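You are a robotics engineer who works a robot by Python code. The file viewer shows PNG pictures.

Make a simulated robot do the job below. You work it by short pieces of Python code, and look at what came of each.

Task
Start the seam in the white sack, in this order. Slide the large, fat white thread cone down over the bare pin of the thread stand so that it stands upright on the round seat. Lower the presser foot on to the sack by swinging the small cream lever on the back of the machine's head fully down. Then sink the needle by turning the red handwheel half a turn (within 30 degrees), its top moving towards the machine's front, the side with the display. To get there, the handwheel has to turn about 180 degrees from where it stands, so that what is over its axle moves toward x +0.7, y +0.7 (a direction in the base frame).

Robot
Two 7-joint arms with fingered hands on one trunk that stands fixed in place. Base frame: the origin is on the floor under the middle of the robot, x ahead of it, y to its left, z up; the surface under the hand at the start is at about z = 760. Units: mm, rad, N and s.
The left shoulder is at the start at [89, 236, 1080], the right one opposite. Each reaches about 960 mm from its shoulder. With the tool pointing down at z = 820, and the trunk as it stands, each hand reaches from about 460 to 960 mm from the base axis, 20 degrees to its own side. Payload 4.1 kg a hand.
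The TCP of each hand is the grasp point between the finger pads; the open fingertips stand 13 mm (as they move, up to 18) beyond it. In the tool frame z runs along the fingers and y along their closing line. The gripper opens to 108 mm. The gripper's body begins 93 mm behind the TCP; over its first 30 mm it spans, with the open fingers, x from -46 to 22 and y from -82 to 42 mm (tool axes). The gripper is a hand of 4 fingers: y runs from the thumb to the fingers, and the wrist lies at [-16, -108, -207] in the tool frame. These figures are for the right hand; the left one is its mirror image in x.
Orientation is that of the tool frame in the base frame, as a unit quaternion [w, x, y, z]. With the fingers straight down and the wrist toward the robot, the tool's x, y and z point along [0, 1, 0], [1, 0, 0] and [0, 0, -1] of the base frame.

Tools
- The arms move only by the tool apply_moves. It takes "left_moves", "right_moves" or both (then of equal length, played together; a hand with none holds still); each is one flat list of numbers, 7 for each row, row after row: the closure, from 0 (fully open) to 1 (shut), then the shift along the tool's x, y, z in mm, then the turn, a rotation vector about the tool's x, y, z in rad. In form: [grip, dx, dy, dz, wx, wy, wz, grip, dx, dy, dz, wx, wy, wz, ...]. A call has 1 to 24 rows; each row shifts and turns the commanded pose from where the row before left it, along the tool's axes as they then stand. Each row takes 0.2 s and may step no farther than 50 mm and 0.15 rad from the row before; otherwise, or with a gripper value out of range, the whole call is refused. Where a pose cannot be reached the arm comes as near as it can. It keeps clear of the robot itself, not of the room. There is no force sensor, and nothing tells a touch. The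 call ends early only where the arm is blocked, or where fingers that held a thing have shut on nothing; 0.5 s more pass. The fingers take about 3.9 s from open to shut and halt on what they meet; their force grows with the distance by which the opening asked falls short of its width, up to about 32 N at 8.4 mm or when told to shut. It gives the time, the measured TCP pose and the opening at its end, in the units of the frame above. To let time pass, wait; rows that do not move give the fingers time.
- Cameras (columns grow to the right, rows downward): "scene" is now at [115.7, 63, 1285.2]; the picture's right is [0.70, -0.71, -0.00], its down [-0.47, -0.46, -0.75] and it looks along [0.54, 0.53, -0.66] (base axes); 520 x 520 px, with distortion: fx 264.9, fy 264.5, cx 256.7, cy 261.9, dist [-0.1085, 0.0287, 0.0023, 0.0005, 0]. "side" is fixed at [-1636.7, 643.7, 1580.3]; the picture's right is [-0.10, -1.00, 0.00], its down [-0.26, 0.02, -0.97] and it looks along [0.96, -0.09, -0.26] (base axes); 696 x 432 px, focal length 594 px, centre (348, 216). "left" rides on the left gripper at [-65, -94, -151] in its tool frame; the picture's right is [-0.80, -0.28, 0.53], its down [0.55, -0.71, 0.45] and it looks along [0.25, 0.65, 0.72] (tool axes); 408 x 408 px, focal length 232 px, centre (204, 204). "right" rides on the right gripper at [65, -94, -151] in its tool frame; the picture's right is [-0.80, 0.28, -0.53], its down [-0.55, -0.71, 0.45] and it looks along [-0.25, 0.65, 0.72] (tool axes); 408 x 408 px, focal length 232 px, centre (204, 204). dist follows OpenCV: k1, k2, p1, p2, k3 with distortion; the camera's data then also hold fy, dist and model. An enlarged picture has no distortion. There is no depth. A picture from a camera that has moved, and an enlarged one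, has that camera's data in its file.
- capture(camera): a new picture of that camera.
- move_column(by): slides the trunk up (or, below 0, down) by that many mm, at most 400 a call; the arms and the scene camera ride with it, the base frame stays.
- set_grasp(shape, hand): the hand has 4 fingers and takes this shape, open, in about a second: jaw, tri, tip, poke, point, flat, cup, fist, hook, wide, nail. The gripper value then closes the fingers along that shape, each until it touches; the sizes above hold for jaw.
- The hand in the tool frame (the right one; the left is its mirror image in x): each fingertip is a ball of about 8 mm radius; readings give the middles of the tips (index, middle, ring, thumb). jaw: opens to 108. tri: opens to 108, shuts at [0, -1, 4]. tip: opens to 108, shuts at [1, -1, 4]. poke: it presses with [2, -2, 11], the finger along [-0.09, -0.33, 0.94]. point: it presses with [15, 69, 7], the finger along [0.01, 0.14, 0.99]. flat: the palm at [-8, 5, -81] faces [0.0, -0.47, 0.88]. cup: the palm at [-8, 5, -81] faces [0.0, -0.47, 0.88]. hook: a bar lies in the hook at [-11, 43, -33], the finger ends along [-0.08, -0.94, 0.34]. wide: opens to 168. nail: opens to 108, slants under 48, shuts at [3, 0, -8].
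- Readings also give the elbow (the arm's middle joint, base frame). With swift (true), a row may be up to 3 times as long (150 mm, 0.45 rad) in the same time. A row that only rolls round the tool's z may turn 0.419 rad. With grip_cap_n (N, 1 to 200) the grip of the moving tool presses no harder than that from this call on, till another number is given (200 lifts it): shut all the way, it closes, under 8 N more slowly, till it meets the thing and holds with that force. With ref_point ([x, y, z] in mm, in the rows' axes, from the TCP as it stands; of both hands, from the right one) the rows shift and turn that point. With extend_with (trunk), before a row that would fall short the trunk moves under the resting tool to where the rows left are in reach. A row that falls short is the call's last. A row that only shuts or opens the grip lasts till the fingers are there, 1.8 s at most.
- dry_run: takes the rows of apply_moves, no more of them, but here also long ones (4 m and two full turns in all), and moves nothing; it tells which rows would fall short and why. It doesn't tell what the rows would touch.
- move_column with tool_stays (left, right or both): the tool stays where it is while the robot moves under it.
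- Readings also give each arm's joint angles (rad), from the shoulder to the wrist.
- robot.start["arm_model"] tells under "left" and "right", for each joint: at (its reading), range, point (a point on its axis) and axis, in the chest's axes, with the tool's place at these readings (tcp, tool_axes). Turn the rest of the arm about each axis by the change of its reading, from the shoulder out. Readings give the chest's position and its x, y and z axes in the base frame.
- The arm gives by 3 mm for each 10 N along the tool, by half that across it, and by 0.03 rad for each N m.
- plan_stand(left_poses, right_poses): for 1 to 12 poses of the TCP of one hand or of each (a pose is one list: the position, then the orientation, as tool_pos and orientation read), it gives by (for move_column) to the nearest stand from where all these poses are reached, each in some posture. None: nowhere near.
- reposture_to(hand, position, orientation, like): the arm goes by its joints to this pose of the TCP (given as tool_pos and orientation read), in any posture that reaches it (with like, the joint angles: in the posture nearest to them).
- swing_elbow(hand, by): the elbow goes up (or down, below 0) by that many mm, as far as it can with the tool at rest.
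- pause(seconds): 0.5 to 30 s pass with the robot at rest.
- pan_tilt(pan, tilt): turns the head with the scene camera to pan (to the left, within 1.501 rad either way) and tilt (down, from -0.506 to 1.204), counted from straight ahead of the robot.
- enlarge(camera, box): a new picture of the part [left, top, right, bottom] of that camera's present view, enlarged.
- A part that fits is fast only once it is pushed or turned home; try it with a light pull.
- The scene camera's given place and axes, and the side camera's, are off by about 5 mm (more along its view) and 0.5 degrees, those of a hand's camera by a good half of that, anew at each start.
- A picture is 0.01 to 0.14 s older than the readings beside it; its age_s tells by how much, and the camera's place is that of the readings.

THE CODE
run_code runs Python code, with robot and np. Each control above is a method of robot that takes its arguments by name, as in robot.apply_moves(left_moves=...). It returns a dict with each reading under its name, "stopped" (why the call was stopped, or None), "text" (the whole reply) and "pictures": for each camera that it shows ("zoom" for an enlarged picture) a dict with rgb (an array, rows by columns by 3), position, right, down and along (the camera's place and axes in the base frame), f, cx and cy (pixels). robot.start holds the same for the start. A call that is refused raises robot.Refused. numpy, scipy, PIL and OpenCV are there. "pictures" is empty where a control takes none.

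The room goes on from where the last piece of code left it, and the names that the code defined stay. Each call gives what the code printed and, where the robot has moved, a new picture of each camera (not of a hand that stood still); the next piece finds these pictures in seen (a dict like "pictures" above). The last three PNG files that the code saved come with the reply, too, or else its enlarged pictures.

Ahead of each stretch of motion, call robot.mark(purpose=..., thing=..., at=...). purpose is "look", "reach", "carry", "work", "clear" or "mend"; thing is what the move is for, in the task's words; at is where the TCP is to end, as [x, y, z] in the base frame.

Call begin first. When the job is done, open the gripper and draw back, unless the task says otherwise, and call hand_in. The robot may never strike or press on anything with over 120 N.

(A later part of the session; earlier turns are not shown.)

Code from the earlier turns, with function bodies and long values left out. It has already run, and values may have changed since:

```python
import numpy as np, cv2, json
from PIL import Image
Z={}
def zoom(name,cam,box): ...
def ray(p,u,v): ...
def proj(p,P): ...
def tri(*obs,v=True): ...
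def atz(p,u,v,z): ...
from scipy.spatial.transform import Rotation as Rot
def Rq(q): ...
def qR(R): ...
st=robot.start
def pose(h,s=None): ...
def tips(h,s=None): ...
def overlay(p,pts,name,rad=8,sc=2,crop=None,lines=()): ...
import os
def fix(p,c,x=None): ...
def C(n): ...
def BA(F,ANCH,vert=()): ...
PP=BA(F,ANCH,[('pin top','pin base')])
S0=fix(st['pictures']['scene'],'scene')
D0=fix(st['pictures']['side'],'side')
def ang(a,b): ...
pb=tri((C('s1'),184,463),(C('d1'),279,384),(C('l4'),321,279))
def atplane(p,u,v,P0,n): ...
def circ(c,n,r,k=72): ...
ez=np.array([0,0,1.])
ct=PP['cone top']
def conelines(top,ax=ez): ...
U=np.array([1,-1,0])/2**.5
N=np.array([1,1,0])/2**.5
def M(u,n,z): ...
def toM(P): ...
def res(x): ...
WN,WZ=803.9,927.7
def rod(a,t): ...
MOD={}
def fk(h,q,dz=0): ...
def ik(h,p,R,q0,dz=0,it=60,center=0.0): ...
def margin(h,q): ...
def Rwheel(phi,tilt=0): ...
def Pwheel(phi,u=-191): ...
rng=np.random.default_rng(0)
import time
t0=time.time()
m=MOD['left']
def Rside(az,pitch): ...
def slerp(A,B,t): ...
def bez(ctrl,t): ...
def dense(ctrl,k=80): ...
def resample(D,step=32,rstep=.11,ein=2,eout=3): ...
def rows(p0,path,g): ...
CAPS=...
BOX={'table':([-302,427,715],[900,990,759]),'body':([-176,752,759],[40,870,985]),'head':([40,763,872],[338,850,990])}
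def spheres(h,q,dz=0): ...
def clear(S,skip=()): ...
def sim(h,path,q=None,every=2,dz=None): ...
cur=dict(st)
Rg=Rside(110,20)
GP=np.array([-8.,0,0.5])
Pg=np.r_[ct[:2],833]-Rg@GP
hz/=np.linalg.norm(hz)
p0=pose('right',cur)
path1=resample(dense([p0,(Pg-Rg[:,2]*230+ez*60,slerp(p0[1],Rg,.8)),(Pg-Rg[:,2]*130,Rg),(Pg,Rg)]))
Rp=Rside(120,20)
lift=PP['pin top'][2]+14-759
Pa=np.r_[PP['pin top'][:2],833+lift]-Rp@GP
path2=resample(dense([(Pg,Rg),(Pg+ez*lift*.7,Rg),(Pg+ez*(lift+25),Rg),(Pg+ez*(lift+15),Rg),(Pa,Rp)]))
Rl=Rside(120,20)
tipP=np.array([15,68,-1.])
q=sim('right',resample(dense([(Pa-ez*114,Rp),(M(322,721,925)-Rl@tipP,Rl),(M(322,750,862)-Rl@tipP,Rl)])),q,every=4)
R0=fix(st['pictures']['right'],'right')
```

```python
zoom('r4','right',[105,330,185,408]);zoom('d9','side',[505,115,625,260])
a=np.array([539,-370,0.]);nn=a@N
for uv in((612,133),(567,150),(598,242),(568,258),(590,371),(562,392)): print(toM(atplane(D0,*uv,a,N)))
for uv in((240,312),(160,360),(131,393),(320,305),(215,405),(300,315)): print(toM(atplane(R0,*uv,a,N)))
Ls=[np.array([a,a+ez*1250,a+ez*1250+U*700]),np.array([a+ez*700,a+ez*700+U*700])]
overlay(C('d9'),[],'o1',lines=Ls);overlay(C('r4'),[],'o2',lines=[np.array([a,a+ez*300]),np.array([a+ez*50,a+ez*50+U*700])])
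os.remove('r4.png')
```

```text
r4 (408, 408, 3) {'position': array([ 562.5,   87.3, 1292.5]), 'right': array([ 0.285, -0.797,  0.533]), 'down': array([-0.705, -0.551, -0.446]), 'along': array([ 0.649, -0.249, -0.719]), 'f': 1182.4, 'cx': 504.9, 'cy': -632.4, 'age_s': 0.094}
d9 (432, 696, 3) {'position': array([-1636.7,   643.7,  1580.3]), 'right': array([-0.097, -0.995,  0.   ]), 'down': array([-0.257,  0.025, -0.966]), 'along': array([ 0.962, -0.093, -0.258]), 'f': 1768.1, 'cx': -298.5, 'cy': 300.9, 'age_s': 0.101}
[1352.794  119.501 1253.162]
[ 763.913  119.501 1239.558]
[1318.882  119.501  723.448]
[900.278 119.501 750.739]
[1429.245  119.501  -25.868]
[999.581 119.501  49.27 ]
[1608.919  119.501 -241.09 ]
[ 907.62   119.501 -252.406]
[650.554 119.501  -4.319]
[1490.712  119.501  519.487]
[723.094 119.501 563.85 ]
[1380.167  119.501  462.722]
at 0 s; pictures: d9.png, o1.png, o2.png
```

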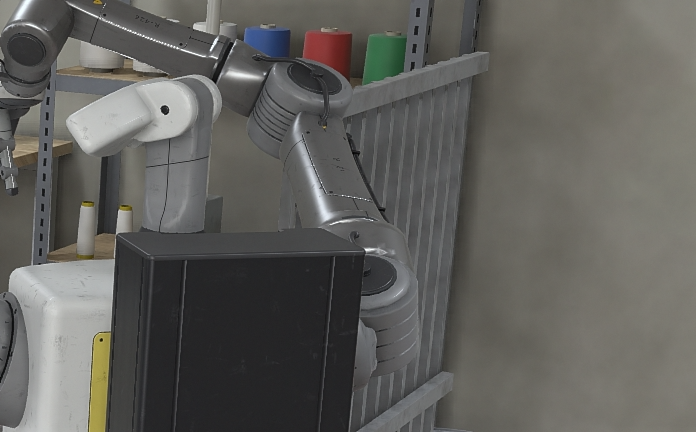

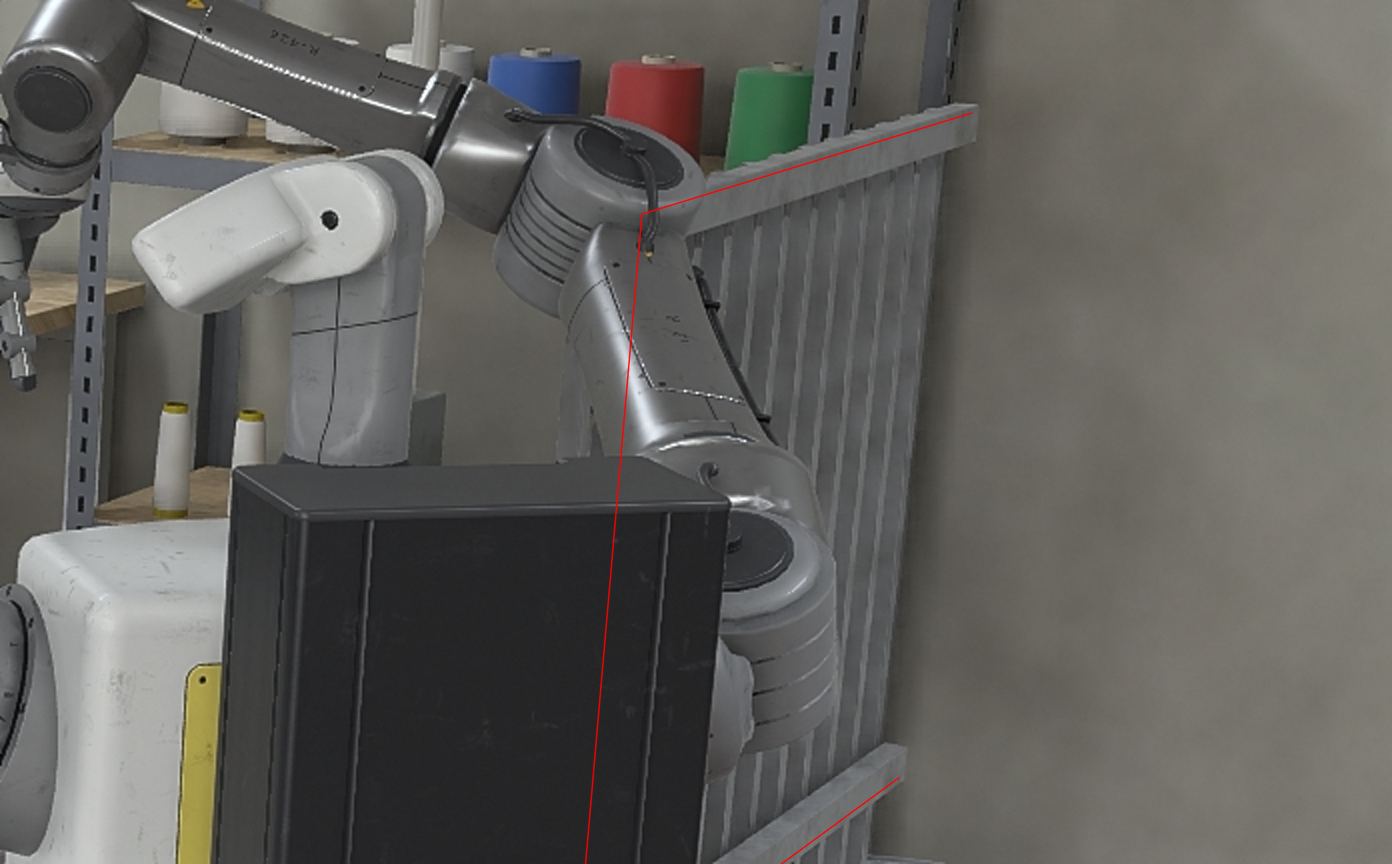

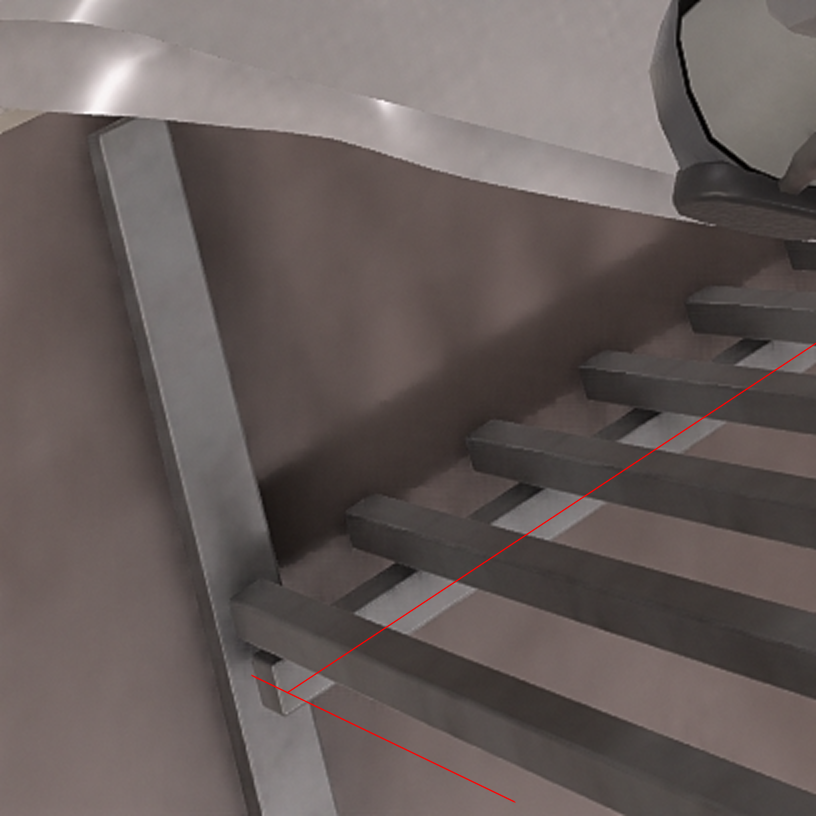

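```python
def xline(o1,o2):
    c1,d1=ray(*o1);c2,d2=ray(*o2);t=np.linalg.solve(np.stack([d1[:2],-d2[:2]],1),(c2-c1)[:2]);return c1+d1*t[0],c2+d2*t[1]
for uv in((117,300),(130,290),(121,321),(407,384),(310,407)):
    a,b=xline((C('r4'),*uv),(C('d9'),279,215));print(a,toM(a),b[2])
for z in(100,150,200): print(toM(atz(C('r4'),137,333,z)),toM(atz(C('r4'),143,356,z)))
print('foot',toM(atz(C('r4'),48,70,20)),toM(atz(C('r4'),130,407,20)),toM(atz(C('r4'),168,407,20)))
zoom('d10','side',[535,115,590,200]);overlay('d10',[],'o1');os.remove('d10.png')
q=np.array(st['right_joint angles']);_,_,P,A=fk('right',q)
overlay(C('d10'),[P[3]],'o1',rad=70,lines=[circ(P[3]+A[3]*s,A[3],50) for s in(-60,0,60)])
q=np.array(st['left_joint angles']);_,_,P,A=fk('left',q)
overlay(C('d3'),[P[3]],'o2',rad=70,lines=[circ(P[3]+A[3]*s,A[3],50) for s in(-60,0,60)]+[circ(P[5]+A[5]*s,A[5],35) for s in(-40,0,100)])
```

```text
[ 559.981 -335.356   42.286] [633.099 158.834  42.286] 1104.6542011389538
[ 569.115 -339.429   52.038] [642.437 162.412  52.038] 1102.6584692832876
[ 548.938 -330.431   86.465] [621.808 154.508  86.465] 1107.0672733966933
[ 573.792 -341.515  541.751] [647.22  164.245 541.751] 1101.6364413622755
[ 548.709 -330.329  458.66 ] [621.574 154.418 458.66 ] 1107.1172310957072
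[628.021 144.024 100.   ] [628.299 127.38  100.   ]
[615.759 157.248 150.   ] [616.026 141.303 150.   ]
[603.497 170.473 200.   ] [603.752 155.226 200.   ]
foot [627.556 346.3    20.   ] [628.783  77.925  20.   ] [657.509  61.081  20.   ]
d10 (432, 696, 3) {'position': array([-1636.7,   643.7,  1580.3]), 'right': array([-0.097, -0.995,  0.   ]), 'down': array([-0.257,  0.025, -0.966]), 'along': array([ 0.962, -0.093, -0.258]), 'f': 3016.1, 'cx': -742.2, 'cy': 513.3, 'age_s': 0.101}
at 0 s; pictures: o1.png, o2.png
```

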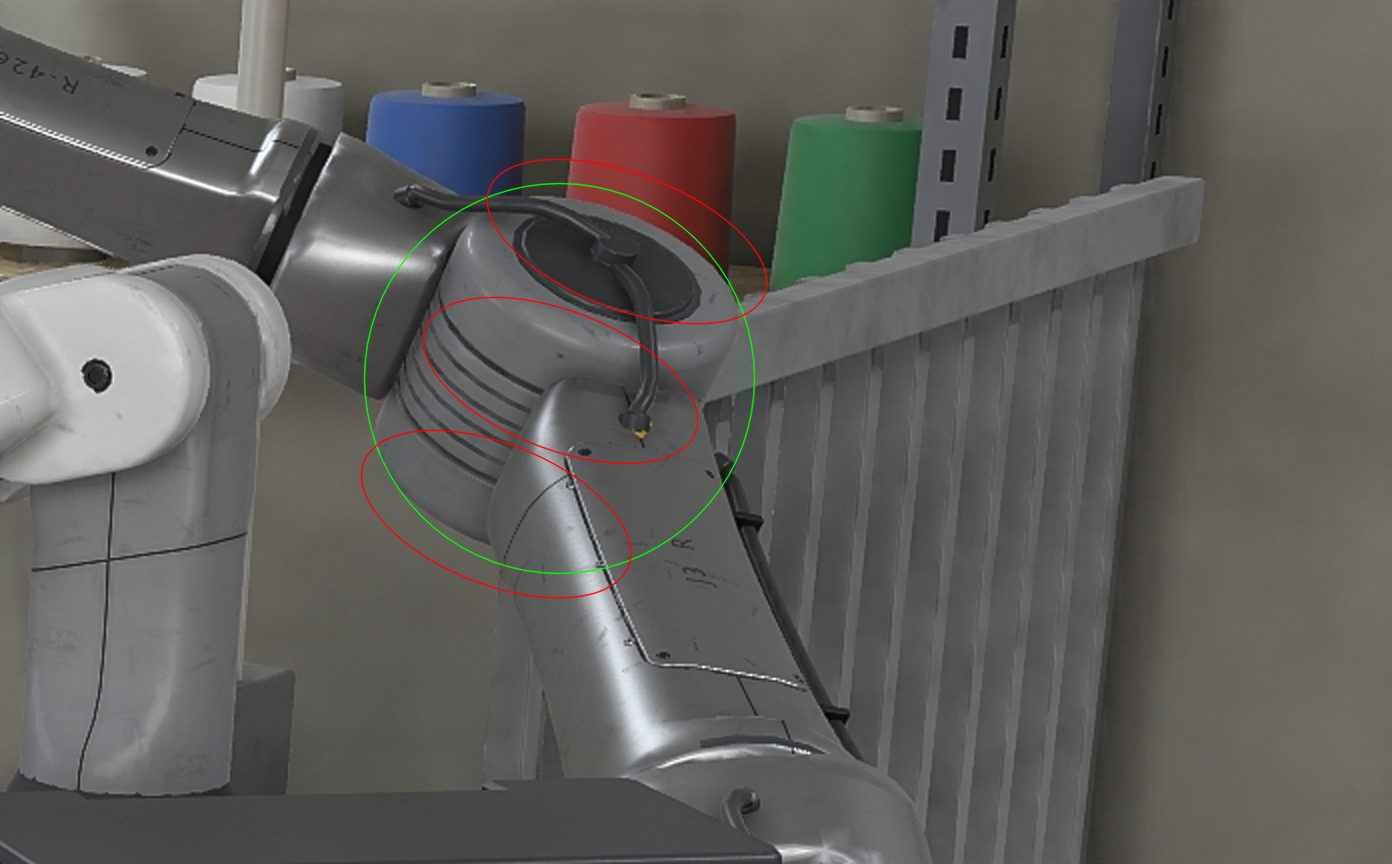

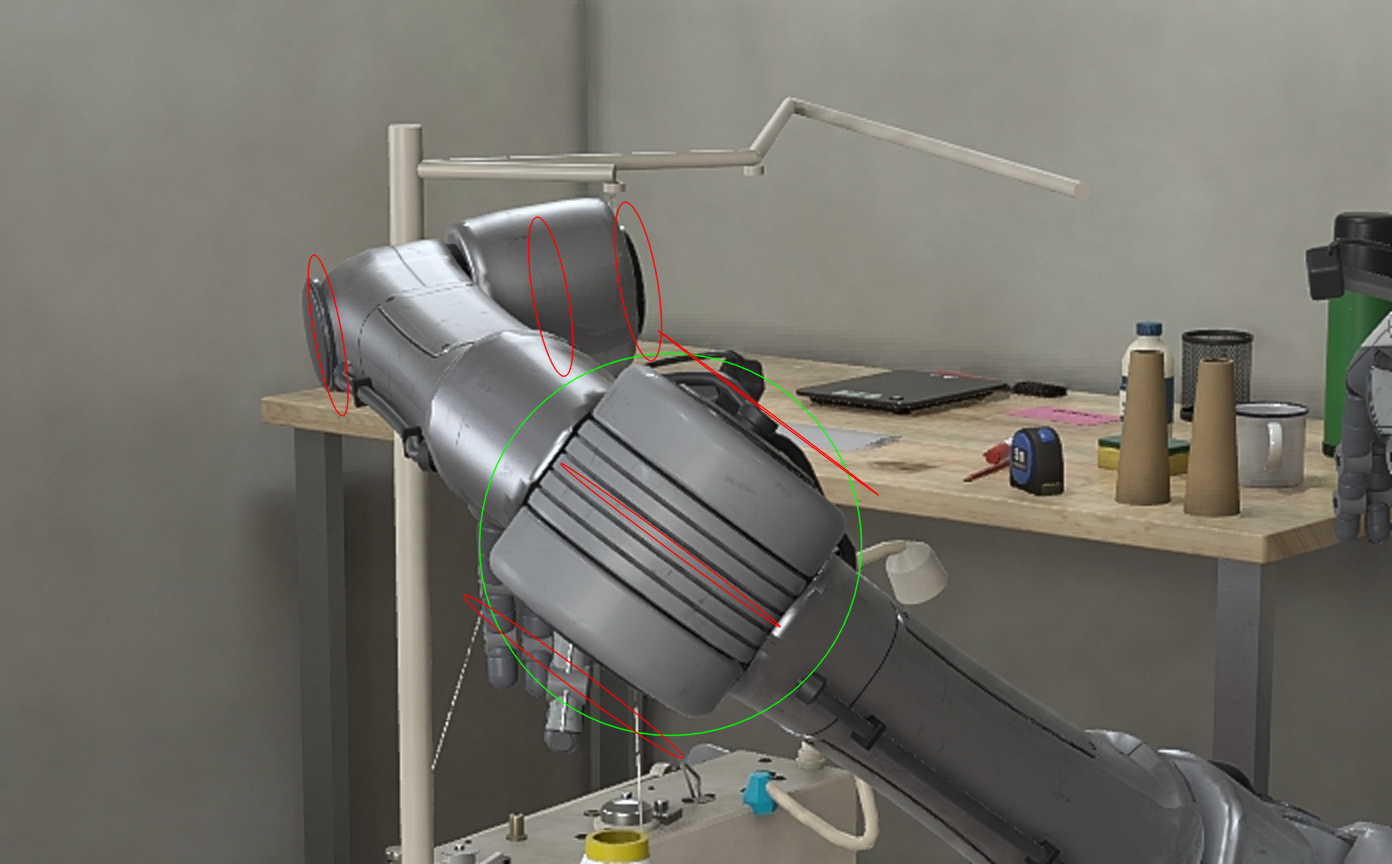

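```python
BOX['fence']=([618,118,0],[1400,167,1262])
def spheres(h,q,dz=0):
    p,R,P,A=fk(h,q,dz);sx=1 if h=='right' else -1;S=[]
    def seg(a,b,r,n): S.extend([np.r_[a+(b-a)*t,r] for t in np.linspace(0,1,n)])
    a5=A[5]*np.sign((P[4]-P[5])@A[5])
    seg(P[1],P[3],48,8);seg(P[3]-A[3]*20,P[3]+A[3]*20,58,2);seg(P[3],P[4],48,3);seg(P[4],P[5]+a5*68,38,8);seg(P[5]-a5*12,P[5]+a5*72,42,4);seg(P[5]+A[6]*5,P[6],42,3)
    T=lambda x,y,z:p+R@np.array([sx*x,y,z])
    seg(T(65,-94,-151),T(65,-100,-160),24,2);seg(P[6],T(-13,15,-100),38,4)
    for x in(9,-10,-28): seg(T(x,35,-85),T(x,62,3),10,5)
    seg(T(-7,-55,-90),T(-7,-61,2),10,5)
    return np.array(S)
def worst(p,R):
    w=p+R@np.array([-16,-108,-207]);s=np.array([88,-233,1088.]);d=np.linalg.norm(w-s);a=385;b=340
    x=(a*a+d*d-b*b)/(2*d);c=toM(circ(s+(w-s)/d*x,w-s,np.sqrt(max(1,a*a-x*x))))
    lo,hi=map(np.array,BOX['fence']);return round(np.linalg.norm(np.maximum(0,np.maximum(lo-c,c-hi)),axis=1).min())
Rg=Rside(130,20)
Pg=np.r_[ct[:2],833]-Rg@GP
p0=pose('right',cur)
Ppre=Pg+ez*75+U*25
path1=resample(dense([p0,(np.array([590,190,1110.]),slerp(p0[1],Rg,.45)),(Pg+ez*150+U*45,Rg),(Ppre,Rg)]))
q=sim('right',path1);print([worst(*a) for a in [p0]+path1+[(Pg,Rg)]])
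print(robot.dry_run(right_moves=rows(p0,path1+[(Pg,Rg)],0))['text'])
```

```text
0 [ 652.   32. 1139.] [ 1.92  0.66 -1.15  1.27 -1.76  1.57 -2.12] e0.000 elb [ 432. -291. 1260.] ('fence', 45)
2 [ 635.   73. 1128.] [ 1.88  0.64 -1.12  1.3  -1.69  1.46 -2.08] e0.000 elb [ 440. -290. 1244.] ('fence', 41)
4 [ 617.  115. 1110.] [ 1.79  0.62 -1.07  1.34 -1.63  1.32 -2.05] e0.000 elb [ 451. -292. 1213.] ('fence', 33)
6 [ 599.  152. 1088.] [ 1.68  0.59 -1.02  1.38 -1.58  1.17 -2.05] e0.000 elb [ 462. -295. 1171.] ('fence', 25)
8 [ 582.  183. 1061.] [ 1.55  0.55 -0.98  1.41 -1.54  1.02 -2.1 ] e0.000 elb [ 469. -295. 1117.] ('fence', 17)
10 [ 566.  211. 1028.] [ 1.39  0.48 -0.94  1.42 -1.49  0.87 -2.21] e0.000 elb [ 470. -289. 1051.] ('fence', 18)
12 [549. 236. 984.] [ 1.21  0.37 -0.9   1.38 -1.4   0.76 -2.44] e0.000 elb [ 455. -272.  969.] ('fence', 37)
14 [535. 253. 937.] [ 1.04  0.26 -0.86  1.32 -1.32  0.74 -2.67] e0.000 elb [ 429. -250.  901.] ('fence', 68)
16 [530. 258. 916.] [ 1.    0.23 -0.85  1.3  -1.32  0.74 -2.73] e0.000 elb [ 418. -243.  881.] ('fence', 80)
[97, 97, 97, 96, 93, 89, 85, 81, 77, 74, 72, 71, 72, 75, 80, 85, 88, 90, 110]
every row is in reach
right fingertips at the last pose, as now bent (base frame): [[554.0, 319.0, 849.0], [559.0, 315.0, 831.0], [566.0, 307.0, 816.0], [466.0, 235.0, 835.0]]
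at 0 s; pictures: scene, side
```

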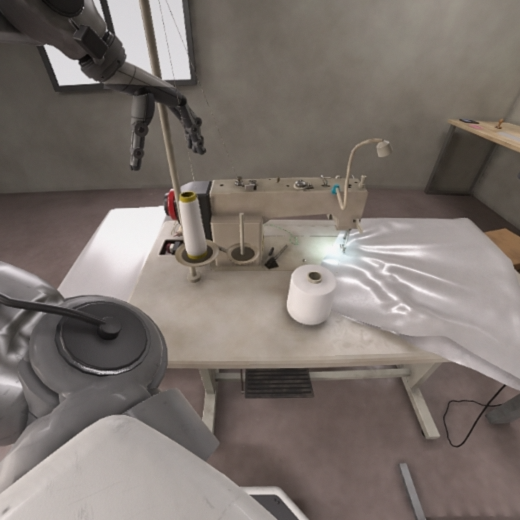

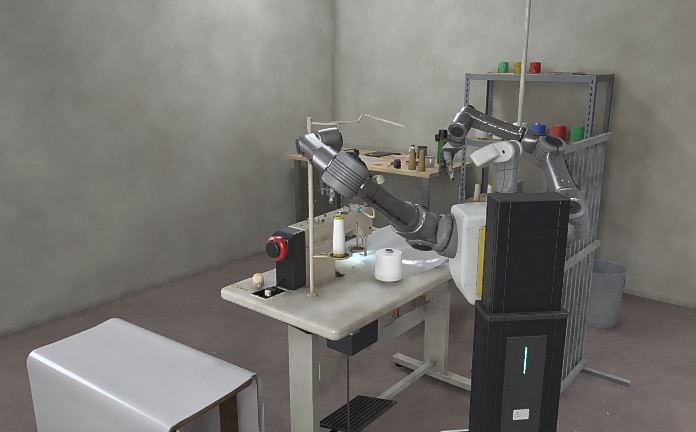

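```python
CAPS['arm3b']=(np.array([380,255,1368.]),np.array([750,183,1329.]),8)
Rg=Rside(122,20)
Pg=np.r_[ct[:2],833]-Rg@GP
Ppre=Pg+ez*80
path1=resample(dense([p0,(np.array([590,230,1135.]),slerp(p0[1],Rg,.45)),(Pg+ez*210+[0,22,0],Rg),(Ppre,Rg)]),eout=2)
q=sim('right',path1+[(Pg,Rg)]);print([worst(*a) for a in [p0]+path1+[(Pg,Rg)]])
q=np.array(cur['right_joint angles'])
for a in path1:
    q,e=ik('right',*a,q);print(clear(np.r_[spheres('right',q),[np.r_[a[0]+a[1]@[0,100,-15],25]]],skip=('fence',)),end='')
print(robot.dry_run(right_moves=rows(p0,path1+[(Pg,Rg)],0))['text'])
```

```text
0 [ 653.   32. 1140.] [ 1.93  0.65 -1.16  1.27 -1.76  1.57 -2.12] e0.000 elb [ 432. -289. 1262.] ('fence', 46)
2 [ 636.   80. 1137.] [ 1.91  0.62 -1.13  1.27 -1.7   1.48 -2.06] e0.000 elb [ 438. -278. 1252.] ('fence', 50)
4 [ 614.  134. 1127.] [ 1.85  0.58 -1.08  1.3  -1.65  1.35 -1.99] e0.000 elb [ 448. -271. 1229.] ('fence', 49)
6 [ 592.  181. 1112.] [ 1.76  0.54 -1.03  1.36 -1.63  1.19 -1.93] e0.000 elb [ 460. -268. 1195.] ('fence', 45)
8 [ 569.  220. 1090.] [ 1.65  0.5  -1.    1.42 -1.63  1.01 -1.9 ] e0.000 elb [ 470. -267. 1149.] ('fence', 38)
10 [ 547.  252. 1058.] [ 1.5   0.45 -0.98  1.47 -1.65  0.82 -1.91] e0.000 elb [ 474. -265. 1089.] ('fence', 34)
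12 [ 526.  274. 1009.] [ 1.32  0.38 -0.98  1.49 -1.63  0.63 -2.03] e0.000 elb [ 467. -261. 1009.] ('fence', 39)
14 [514. 279. 951.] [ 1.14  0.32 -0.99  1.47 -1.55  0.52 -2.26] e0.000 elb [ 445. -260.  936.] ('fence', 53)
16 [513. 276. 921.] [ 1.07  0.31 -1.    1.45 -1.52  0.5  -2.36] e0.000 elb [ 433. -262.  909.] ('fence', 59)
17 [513. 276. 841.] [ 0.91  0.24 -1.01  1.36 -1.45  0.48 -2.62] e0.000 elb [ 399. -254.  852.] ('table', 44)
[97, 99, 102, 104, 106, 105, 103, 101, 98, 94, 91, 89, 88, 88, 88, 89, 90, 90, 102]
('arm3', 99)('arm3', 90)('arm3', 79)('arm3', 71)('arm3', 67)('lamp', 56)('lamp', 35)('lamp', 22)('lamp', 14)('lamp', 13)('neck', 11)('neck', 14)('neck', 22)('neck', 28)('neck', 34)('neck', 43)('neck', 49)every row is in reach
right fingertips at the last pose, as now bent (base frame): [[560.0, 313.0, 849.0], [565.0, 308.0, 832.0], [570.0, 299.0, 816.0], [461.0, 242.0, 835.0]]
at 0 s; pictures: scene, side
```

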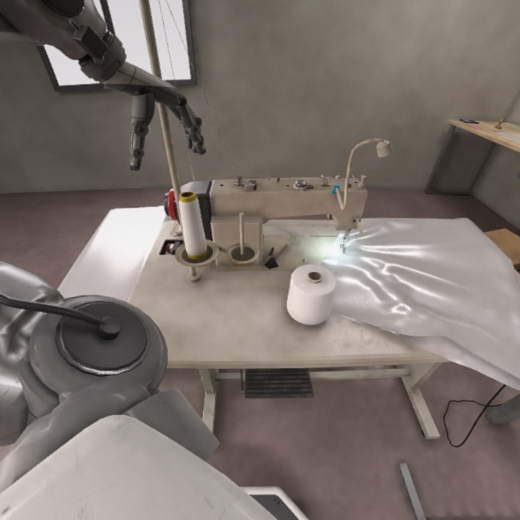

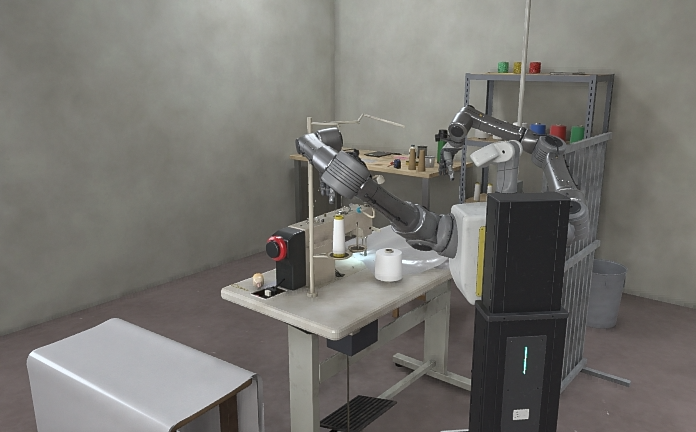

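```python
bend=tri((C('s7'),218,155),(C('l6'),148,152));print(toM(bend))
CAPS['neck']=(M(253,697,973),bend,8);CAPS['lamp']=(bend+ez*15,M(321,713,1116),28)
path1=resample(dense([p0,(np.array([580,230,1135.]),slerp(p0[1],Rg,.45)),(Pg+ez*210+[-5,25,0],Rg),(Ppre,Rg)]),eout=2)
q=np.array(cur['right_joint angles']);cl=[]
for a in path1:
    q,e=ik('right',*a,q);cl.append(clear(spheres('right',q)))
print(cl);assert min(c[1] for c in cl)>30
cmd={'left':pose('left',cur),'right':pose('right',cur)}
def upd(r,h):
    cur.update({k:v for k,v in r.items() if k!='pictures'})
    p,R=pose(h,cur)
    print('stopped',r['stopped'],'t',r.get('time'),h,p,'err',(p-cmd[h][0]).round(1),np.degrees(Rot.from_matrix(R@cmd[h][1].T).as_rotvec()).round(1),'open',cur[h+'_opening'],'\n tips',cur[h+'_fingertips'],'\n q',cur[h+'_joint angles'],'elbow',cur[h+'_elbow'],'chest',cur['chest position'])
def go(h,path,g,start=None,**kw):
    r=robot.apply_moves(**{h+'_moves':rows(start or cmd[h],path,g)},**kw);cmd[h]=path[-1];upd(r,h);return r
robot.mark(purpose='reach',thing='large white thread cone',at=Pg.tolist())
r=go('right',path1,0);print(r['text'])
if r['stopped'] is None and np.linalg.norm(pose('right',cur)[0]-Ppre)<6:
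    upd(robot.set_grasp(shape='wide',hand='right'),'right')
```

```text
[ 708.3  337.6 1098.5] [0.5, 0.5]
[ 262.194  739.564 1098.472]
[('fence', 45), ('fence', 47), ('fence', 49), ('fence', 49), ('fence', 49), ('fence', 47), ('fence', 44), ('fence', 41), ('fence', 38), ('fence', 36), ('fence', 37), ('fence', 39), ('fence', 45), ('fence', 53), ('fence', 62), ('fence', 66), ('fence', 68)]
stopped None t 4.7 right [512.9 274.  922.7] err [-0.1 -1.5  2. ] [-0.1 -0.2  0. ] open 107.8 
 tips [[8.7, 60.5, 3.7], [-9.4, 61.7, 4.2], [-27.8, 61.8, -0.8], [-6.8, -61.3, 1.9]] 
 q [1.026, 0.288, -0.935, 1.47, -1.593, 0.552, -2.344] elbow [424.6, -259.9, 894.7] chest [2.5, 2.6, 1067.7]
time: 4.7
left_tool_pos: [343.1, 501.8, 1133.2]
left_orientation: [0.0, 0.707, 0.707, -0.001]
left_opening: 107.5
left_shape: jaw
left_fingertips: [[-8.9, 61.1, 4.1], [10.1, 62.0, 4.2], [28.7, 62.0, 0.0], [7.3, -60.9, 2.0]]
left_joint angles: [1.047, 2.566, -1.0, 1.976, -0.785, 1.0, 2.923]
left_elbow: [-96.4, 499.1, 1293.2]
right_tool_pos: [512.9, 274.0, 922.7]
right_orientation: [-0.5, 0.397, 0.718, 0.278]
right_opening: 107.8
right_shape: jaw
right_fingertips: [[8.7, 60.5, 3.7], [-9.4, 61.7, 4.2], [-27.8, 61.8, -0.8], [-6.8, -61.3, 1.9]]
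right_joint angles: [1.026, 0.288, -0.935, 1.47, -1.593, 0.552, -2.344]
right_elbow: [424.6, -259.9, 894.7]
right joints allow a turn about the tool's z of: [2.618, -0.175]
trunk travel left (down, up): [-576.0, 364.0]
chest position: [2.5, 2.6, 1067.7]
chest axes: [[1.0, 0.0, -0.0025], [0.0, 1.0, -0.002], [0.0025, 0.002, 1.0]]
head pan, tilt: [0.775, 0.717]
stopped None t 5.5 right [512.9 274.1 922.5] err [-0.1 -1.4  1.8] [-0.  -0.3 -0. ] open 156.6 
 tips [[8.8, 89.5, -17.9], [-9.1, 90.2, -16.9], [-28.3, 89.8, -20.4], [-10.1, -87.4, -12.6]] 
 q [1.026, 0.288, -0.935, 1.47, -1.592, 0.552, -2.344] elbow [424.6, -259.9, 894.7] chest [2.6, 2.7, 1067.7]
at 6 s; pictures: scene, right, side
```

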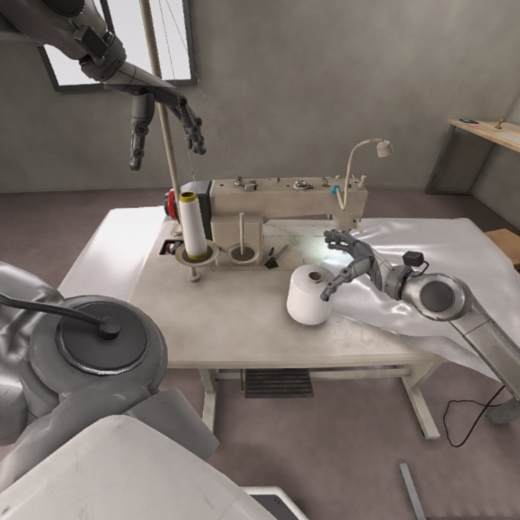

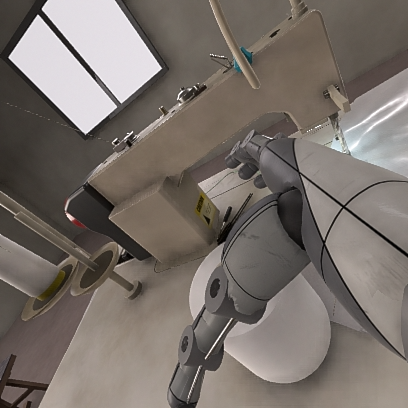

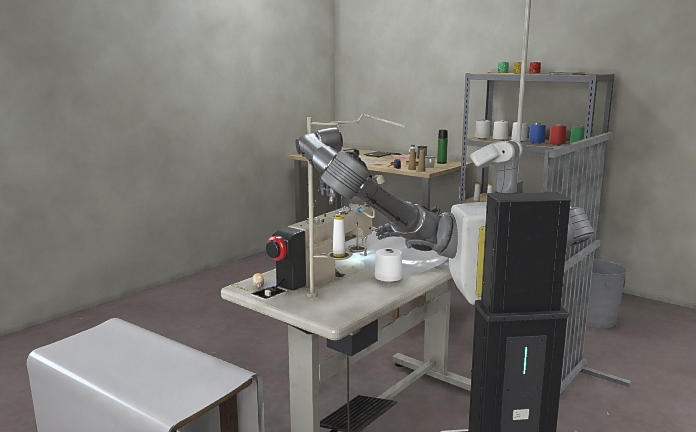

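```python
def zoom(name,cam,box,save=False):
    r=robot.enlarge(camera=cam,box=box);p=r['pictures']['zoom'];Z[name]=p
    cur.update({k:v for k,v in r.items() if k!='pictures'})
    if save: Image.fromarray(p['rgb']).save(name+'.png')
    return p
zoom('s8','scene',[280,220,390,330]);print(cur['right_fingertips'],cur['right_opening'])
TR2=tips('right',cur)
overlay(C('s8'),TR2,'o1',lines=conelines(ct))
overlay(fix(seen['right'],'right'),TR2,'o2',lines=conelines(ct)+[np.array([PP['pin top'],PP['pin base']])])
zoom('r5','right',[300,70,380,150])
overlay(C('r5'),[PP['lever tip'],PP['lever tipb'],PP['lever pivot']],'o3',rad=1)
```

```text
[[8.8, 89.5, -17.9], [-9.1, 90.2, -16.9], [-28.3, 89.8, -20.4], [-10.1, -87.4, -12.6]] 156.6
at 6 s; pictures: o1.png, o2.png, o3.png
```

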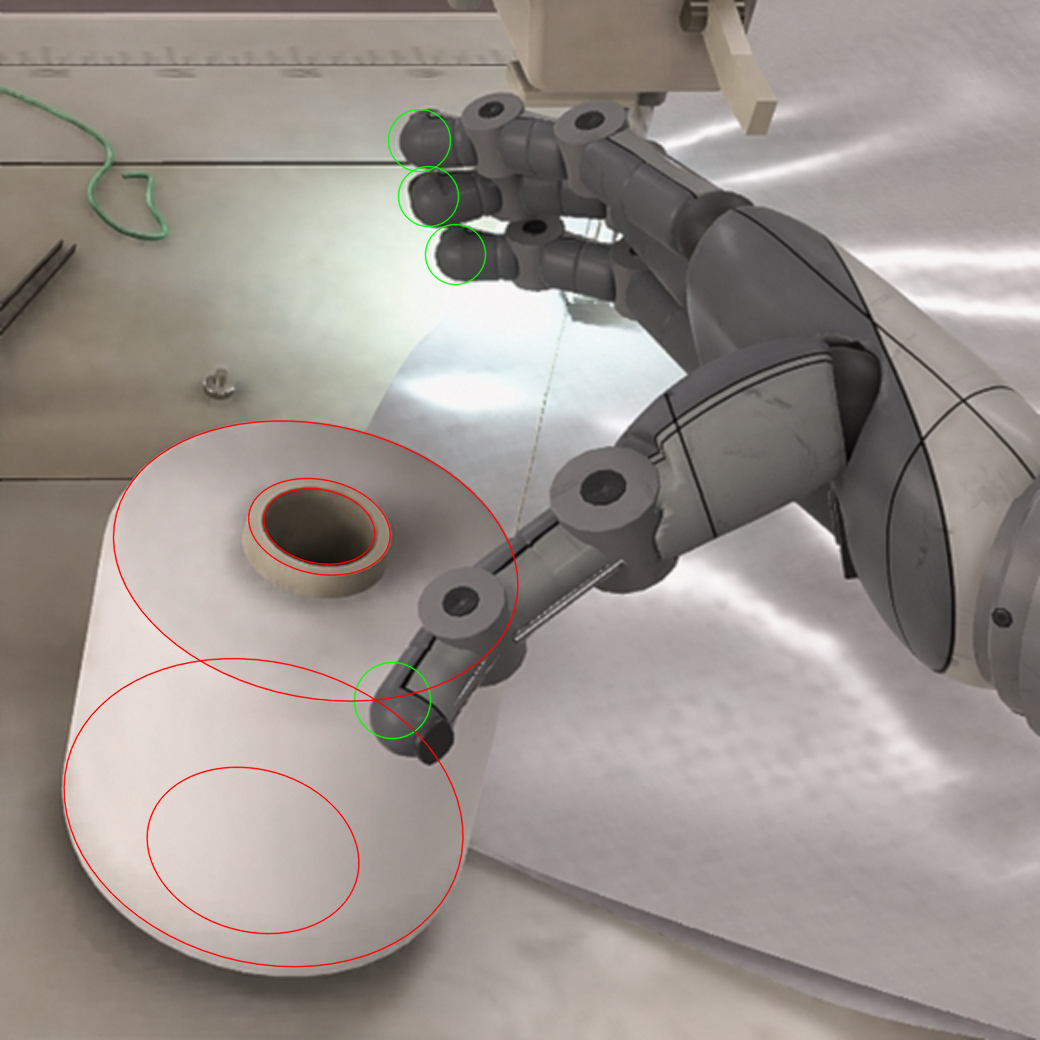

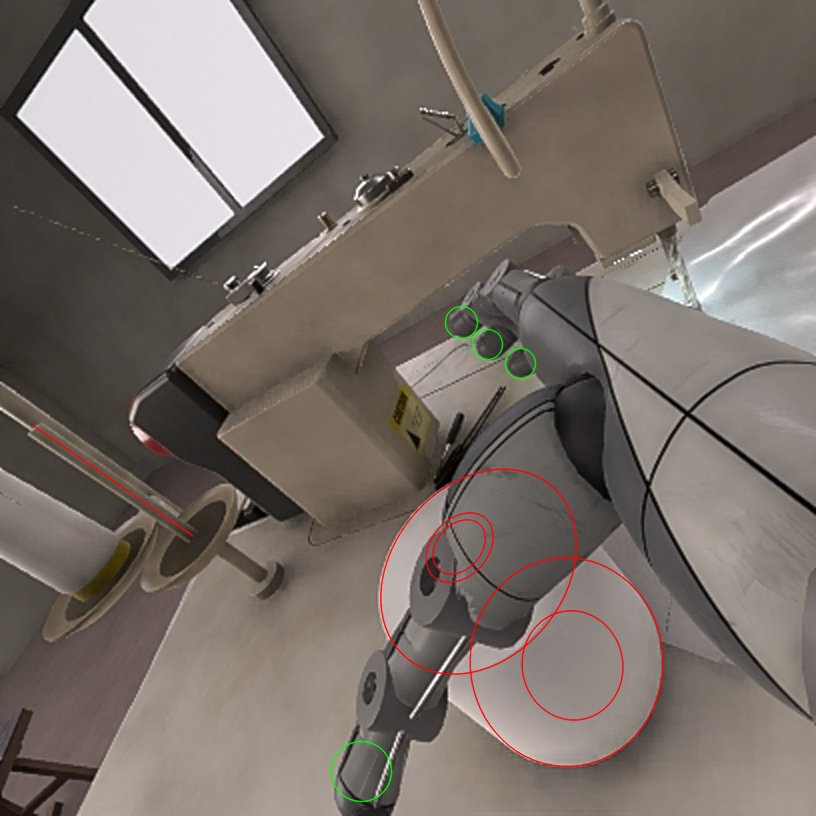

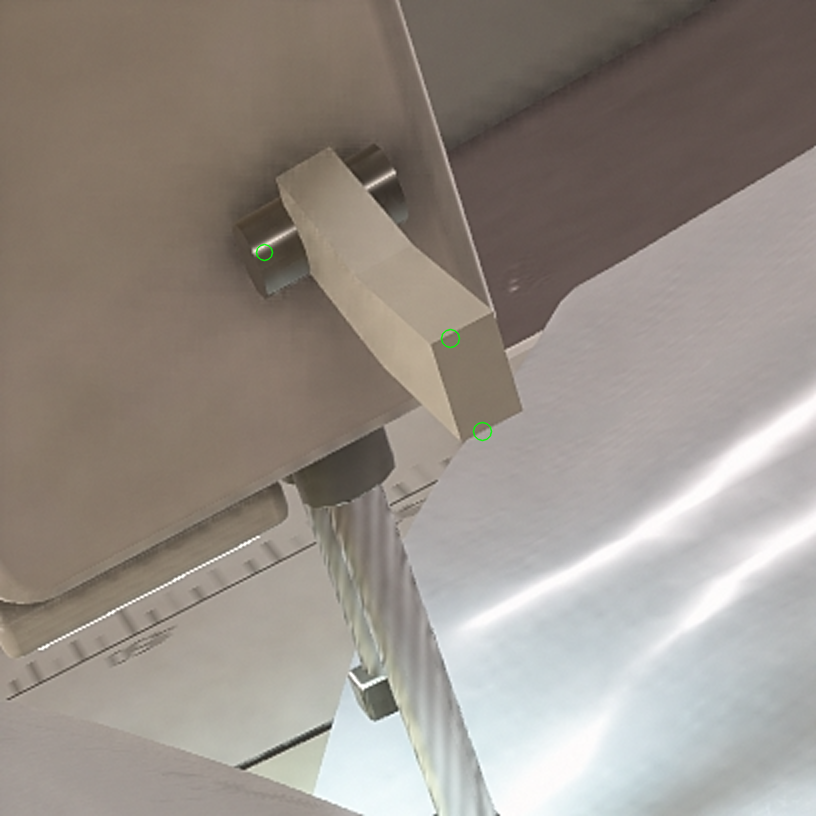

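```python
zoom('r6','right',[0,190,150,320])
path=resample(dense([cmd['right'],(Pg,Rg)]),step=20,ein=1,eout=2)
r=go('right',path,np.linspace(0.03,.2,len(path)))
zoom('s9','scene',[270,240,380,350])
overlay(C('s9'),tips('right',cur),'o1',lines=conelines(ct))
p,R=pose('right',cur);T=tips('right',cur)-np.r_[ct[:2],0];hz=R[:,2]*[1,1,0];hz/=np.linalg.norm(hz)
print('fwd',T@hz,'lat',T@R[:,1],'z',T[:,2])
```

```text
stopped None t 7.4 right [512.6 275.9 842.4] err [-0.4  0.4  1.7] [-0.  -0.3 -0. ] open 137.1 
 tips [[7.9, 74.8, -4.5], [-10.3, 74.9, -3.8], [-27.3, 75.5, -7.7], [-8.7, -75.9, -5.4]] 
 q [0.881, 0.225, -0.956, 1.372, -1.518, 0.517, -2.604] elbow [389.8, -251.6, 843.3] chest [2.5, 2.7, 1067.7]
fwd [  1.377  -4.244 -13.768  -5.396] lat [ 77.737  77.837  78.437 -72.963] z [851.64  834.316 819.707 835.821]
at 7 s; pictures: scene, right, side, o1.png
```

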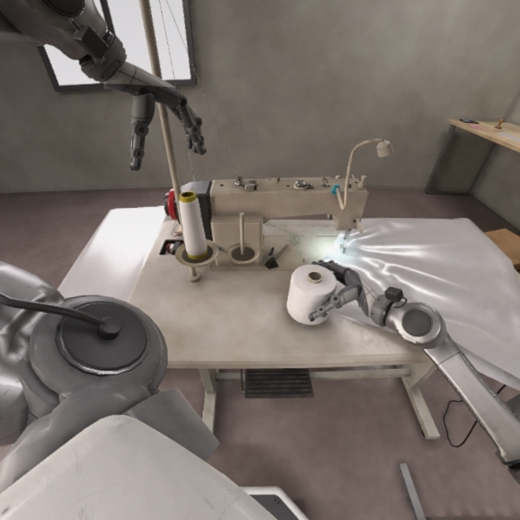

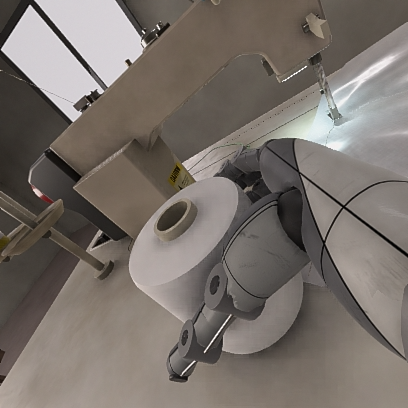

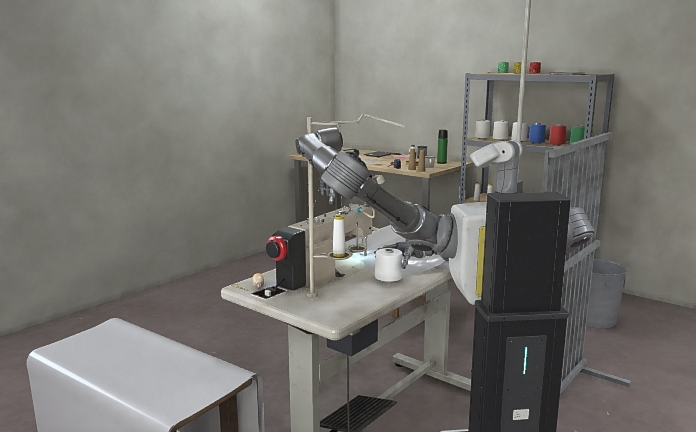

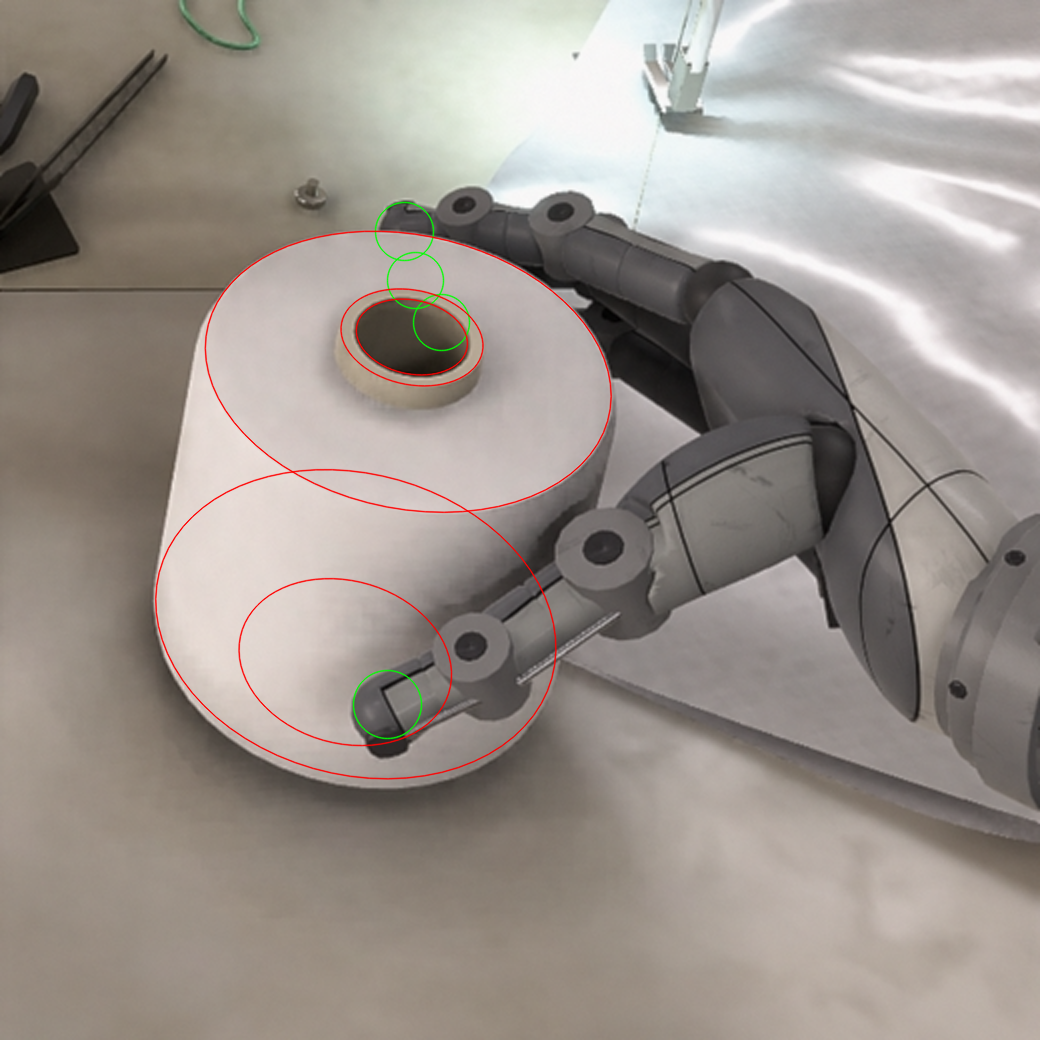

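```python
zoom('r7','right',[280,0,360,130]);zoom('r8','right',[115,160,255,300])
r=go('right',[cmd['right']],0.5)
zoom('s10','scene',[270,240,380,350]);zoom('r9','right',[115,160,255,300])
overlay(C('s10'),tips('right',cur),'o1',lines=conelines(ct));overlay(C('r9'),[],'o2',lines=conelines(ct));overlay(C('r8'),[],'o3',lines=conelines(ct))
```

```text
stopped None t 9.1 right [512.7 275.8 842.3] err [-0.3  0.3  1.6] [-0.  -0.3 -0. ] open 100.3 
 tips [[8.6, 59.3, 3.8], [-9.3, 55.4, 5.0], [-27.0, 56.2, -0.7], [-6.7, -58.4, 1.6]] 
 q [0.881, 0.225, -0.956, 1.372, -1.518, 0.515, -2.602] elbow [389.8, -251.6, 843.3] chest [2.5, 2.7, 1067.7]
at 9 s; pictures: scene, right, side, o1.png, o2.png, o3.png
```

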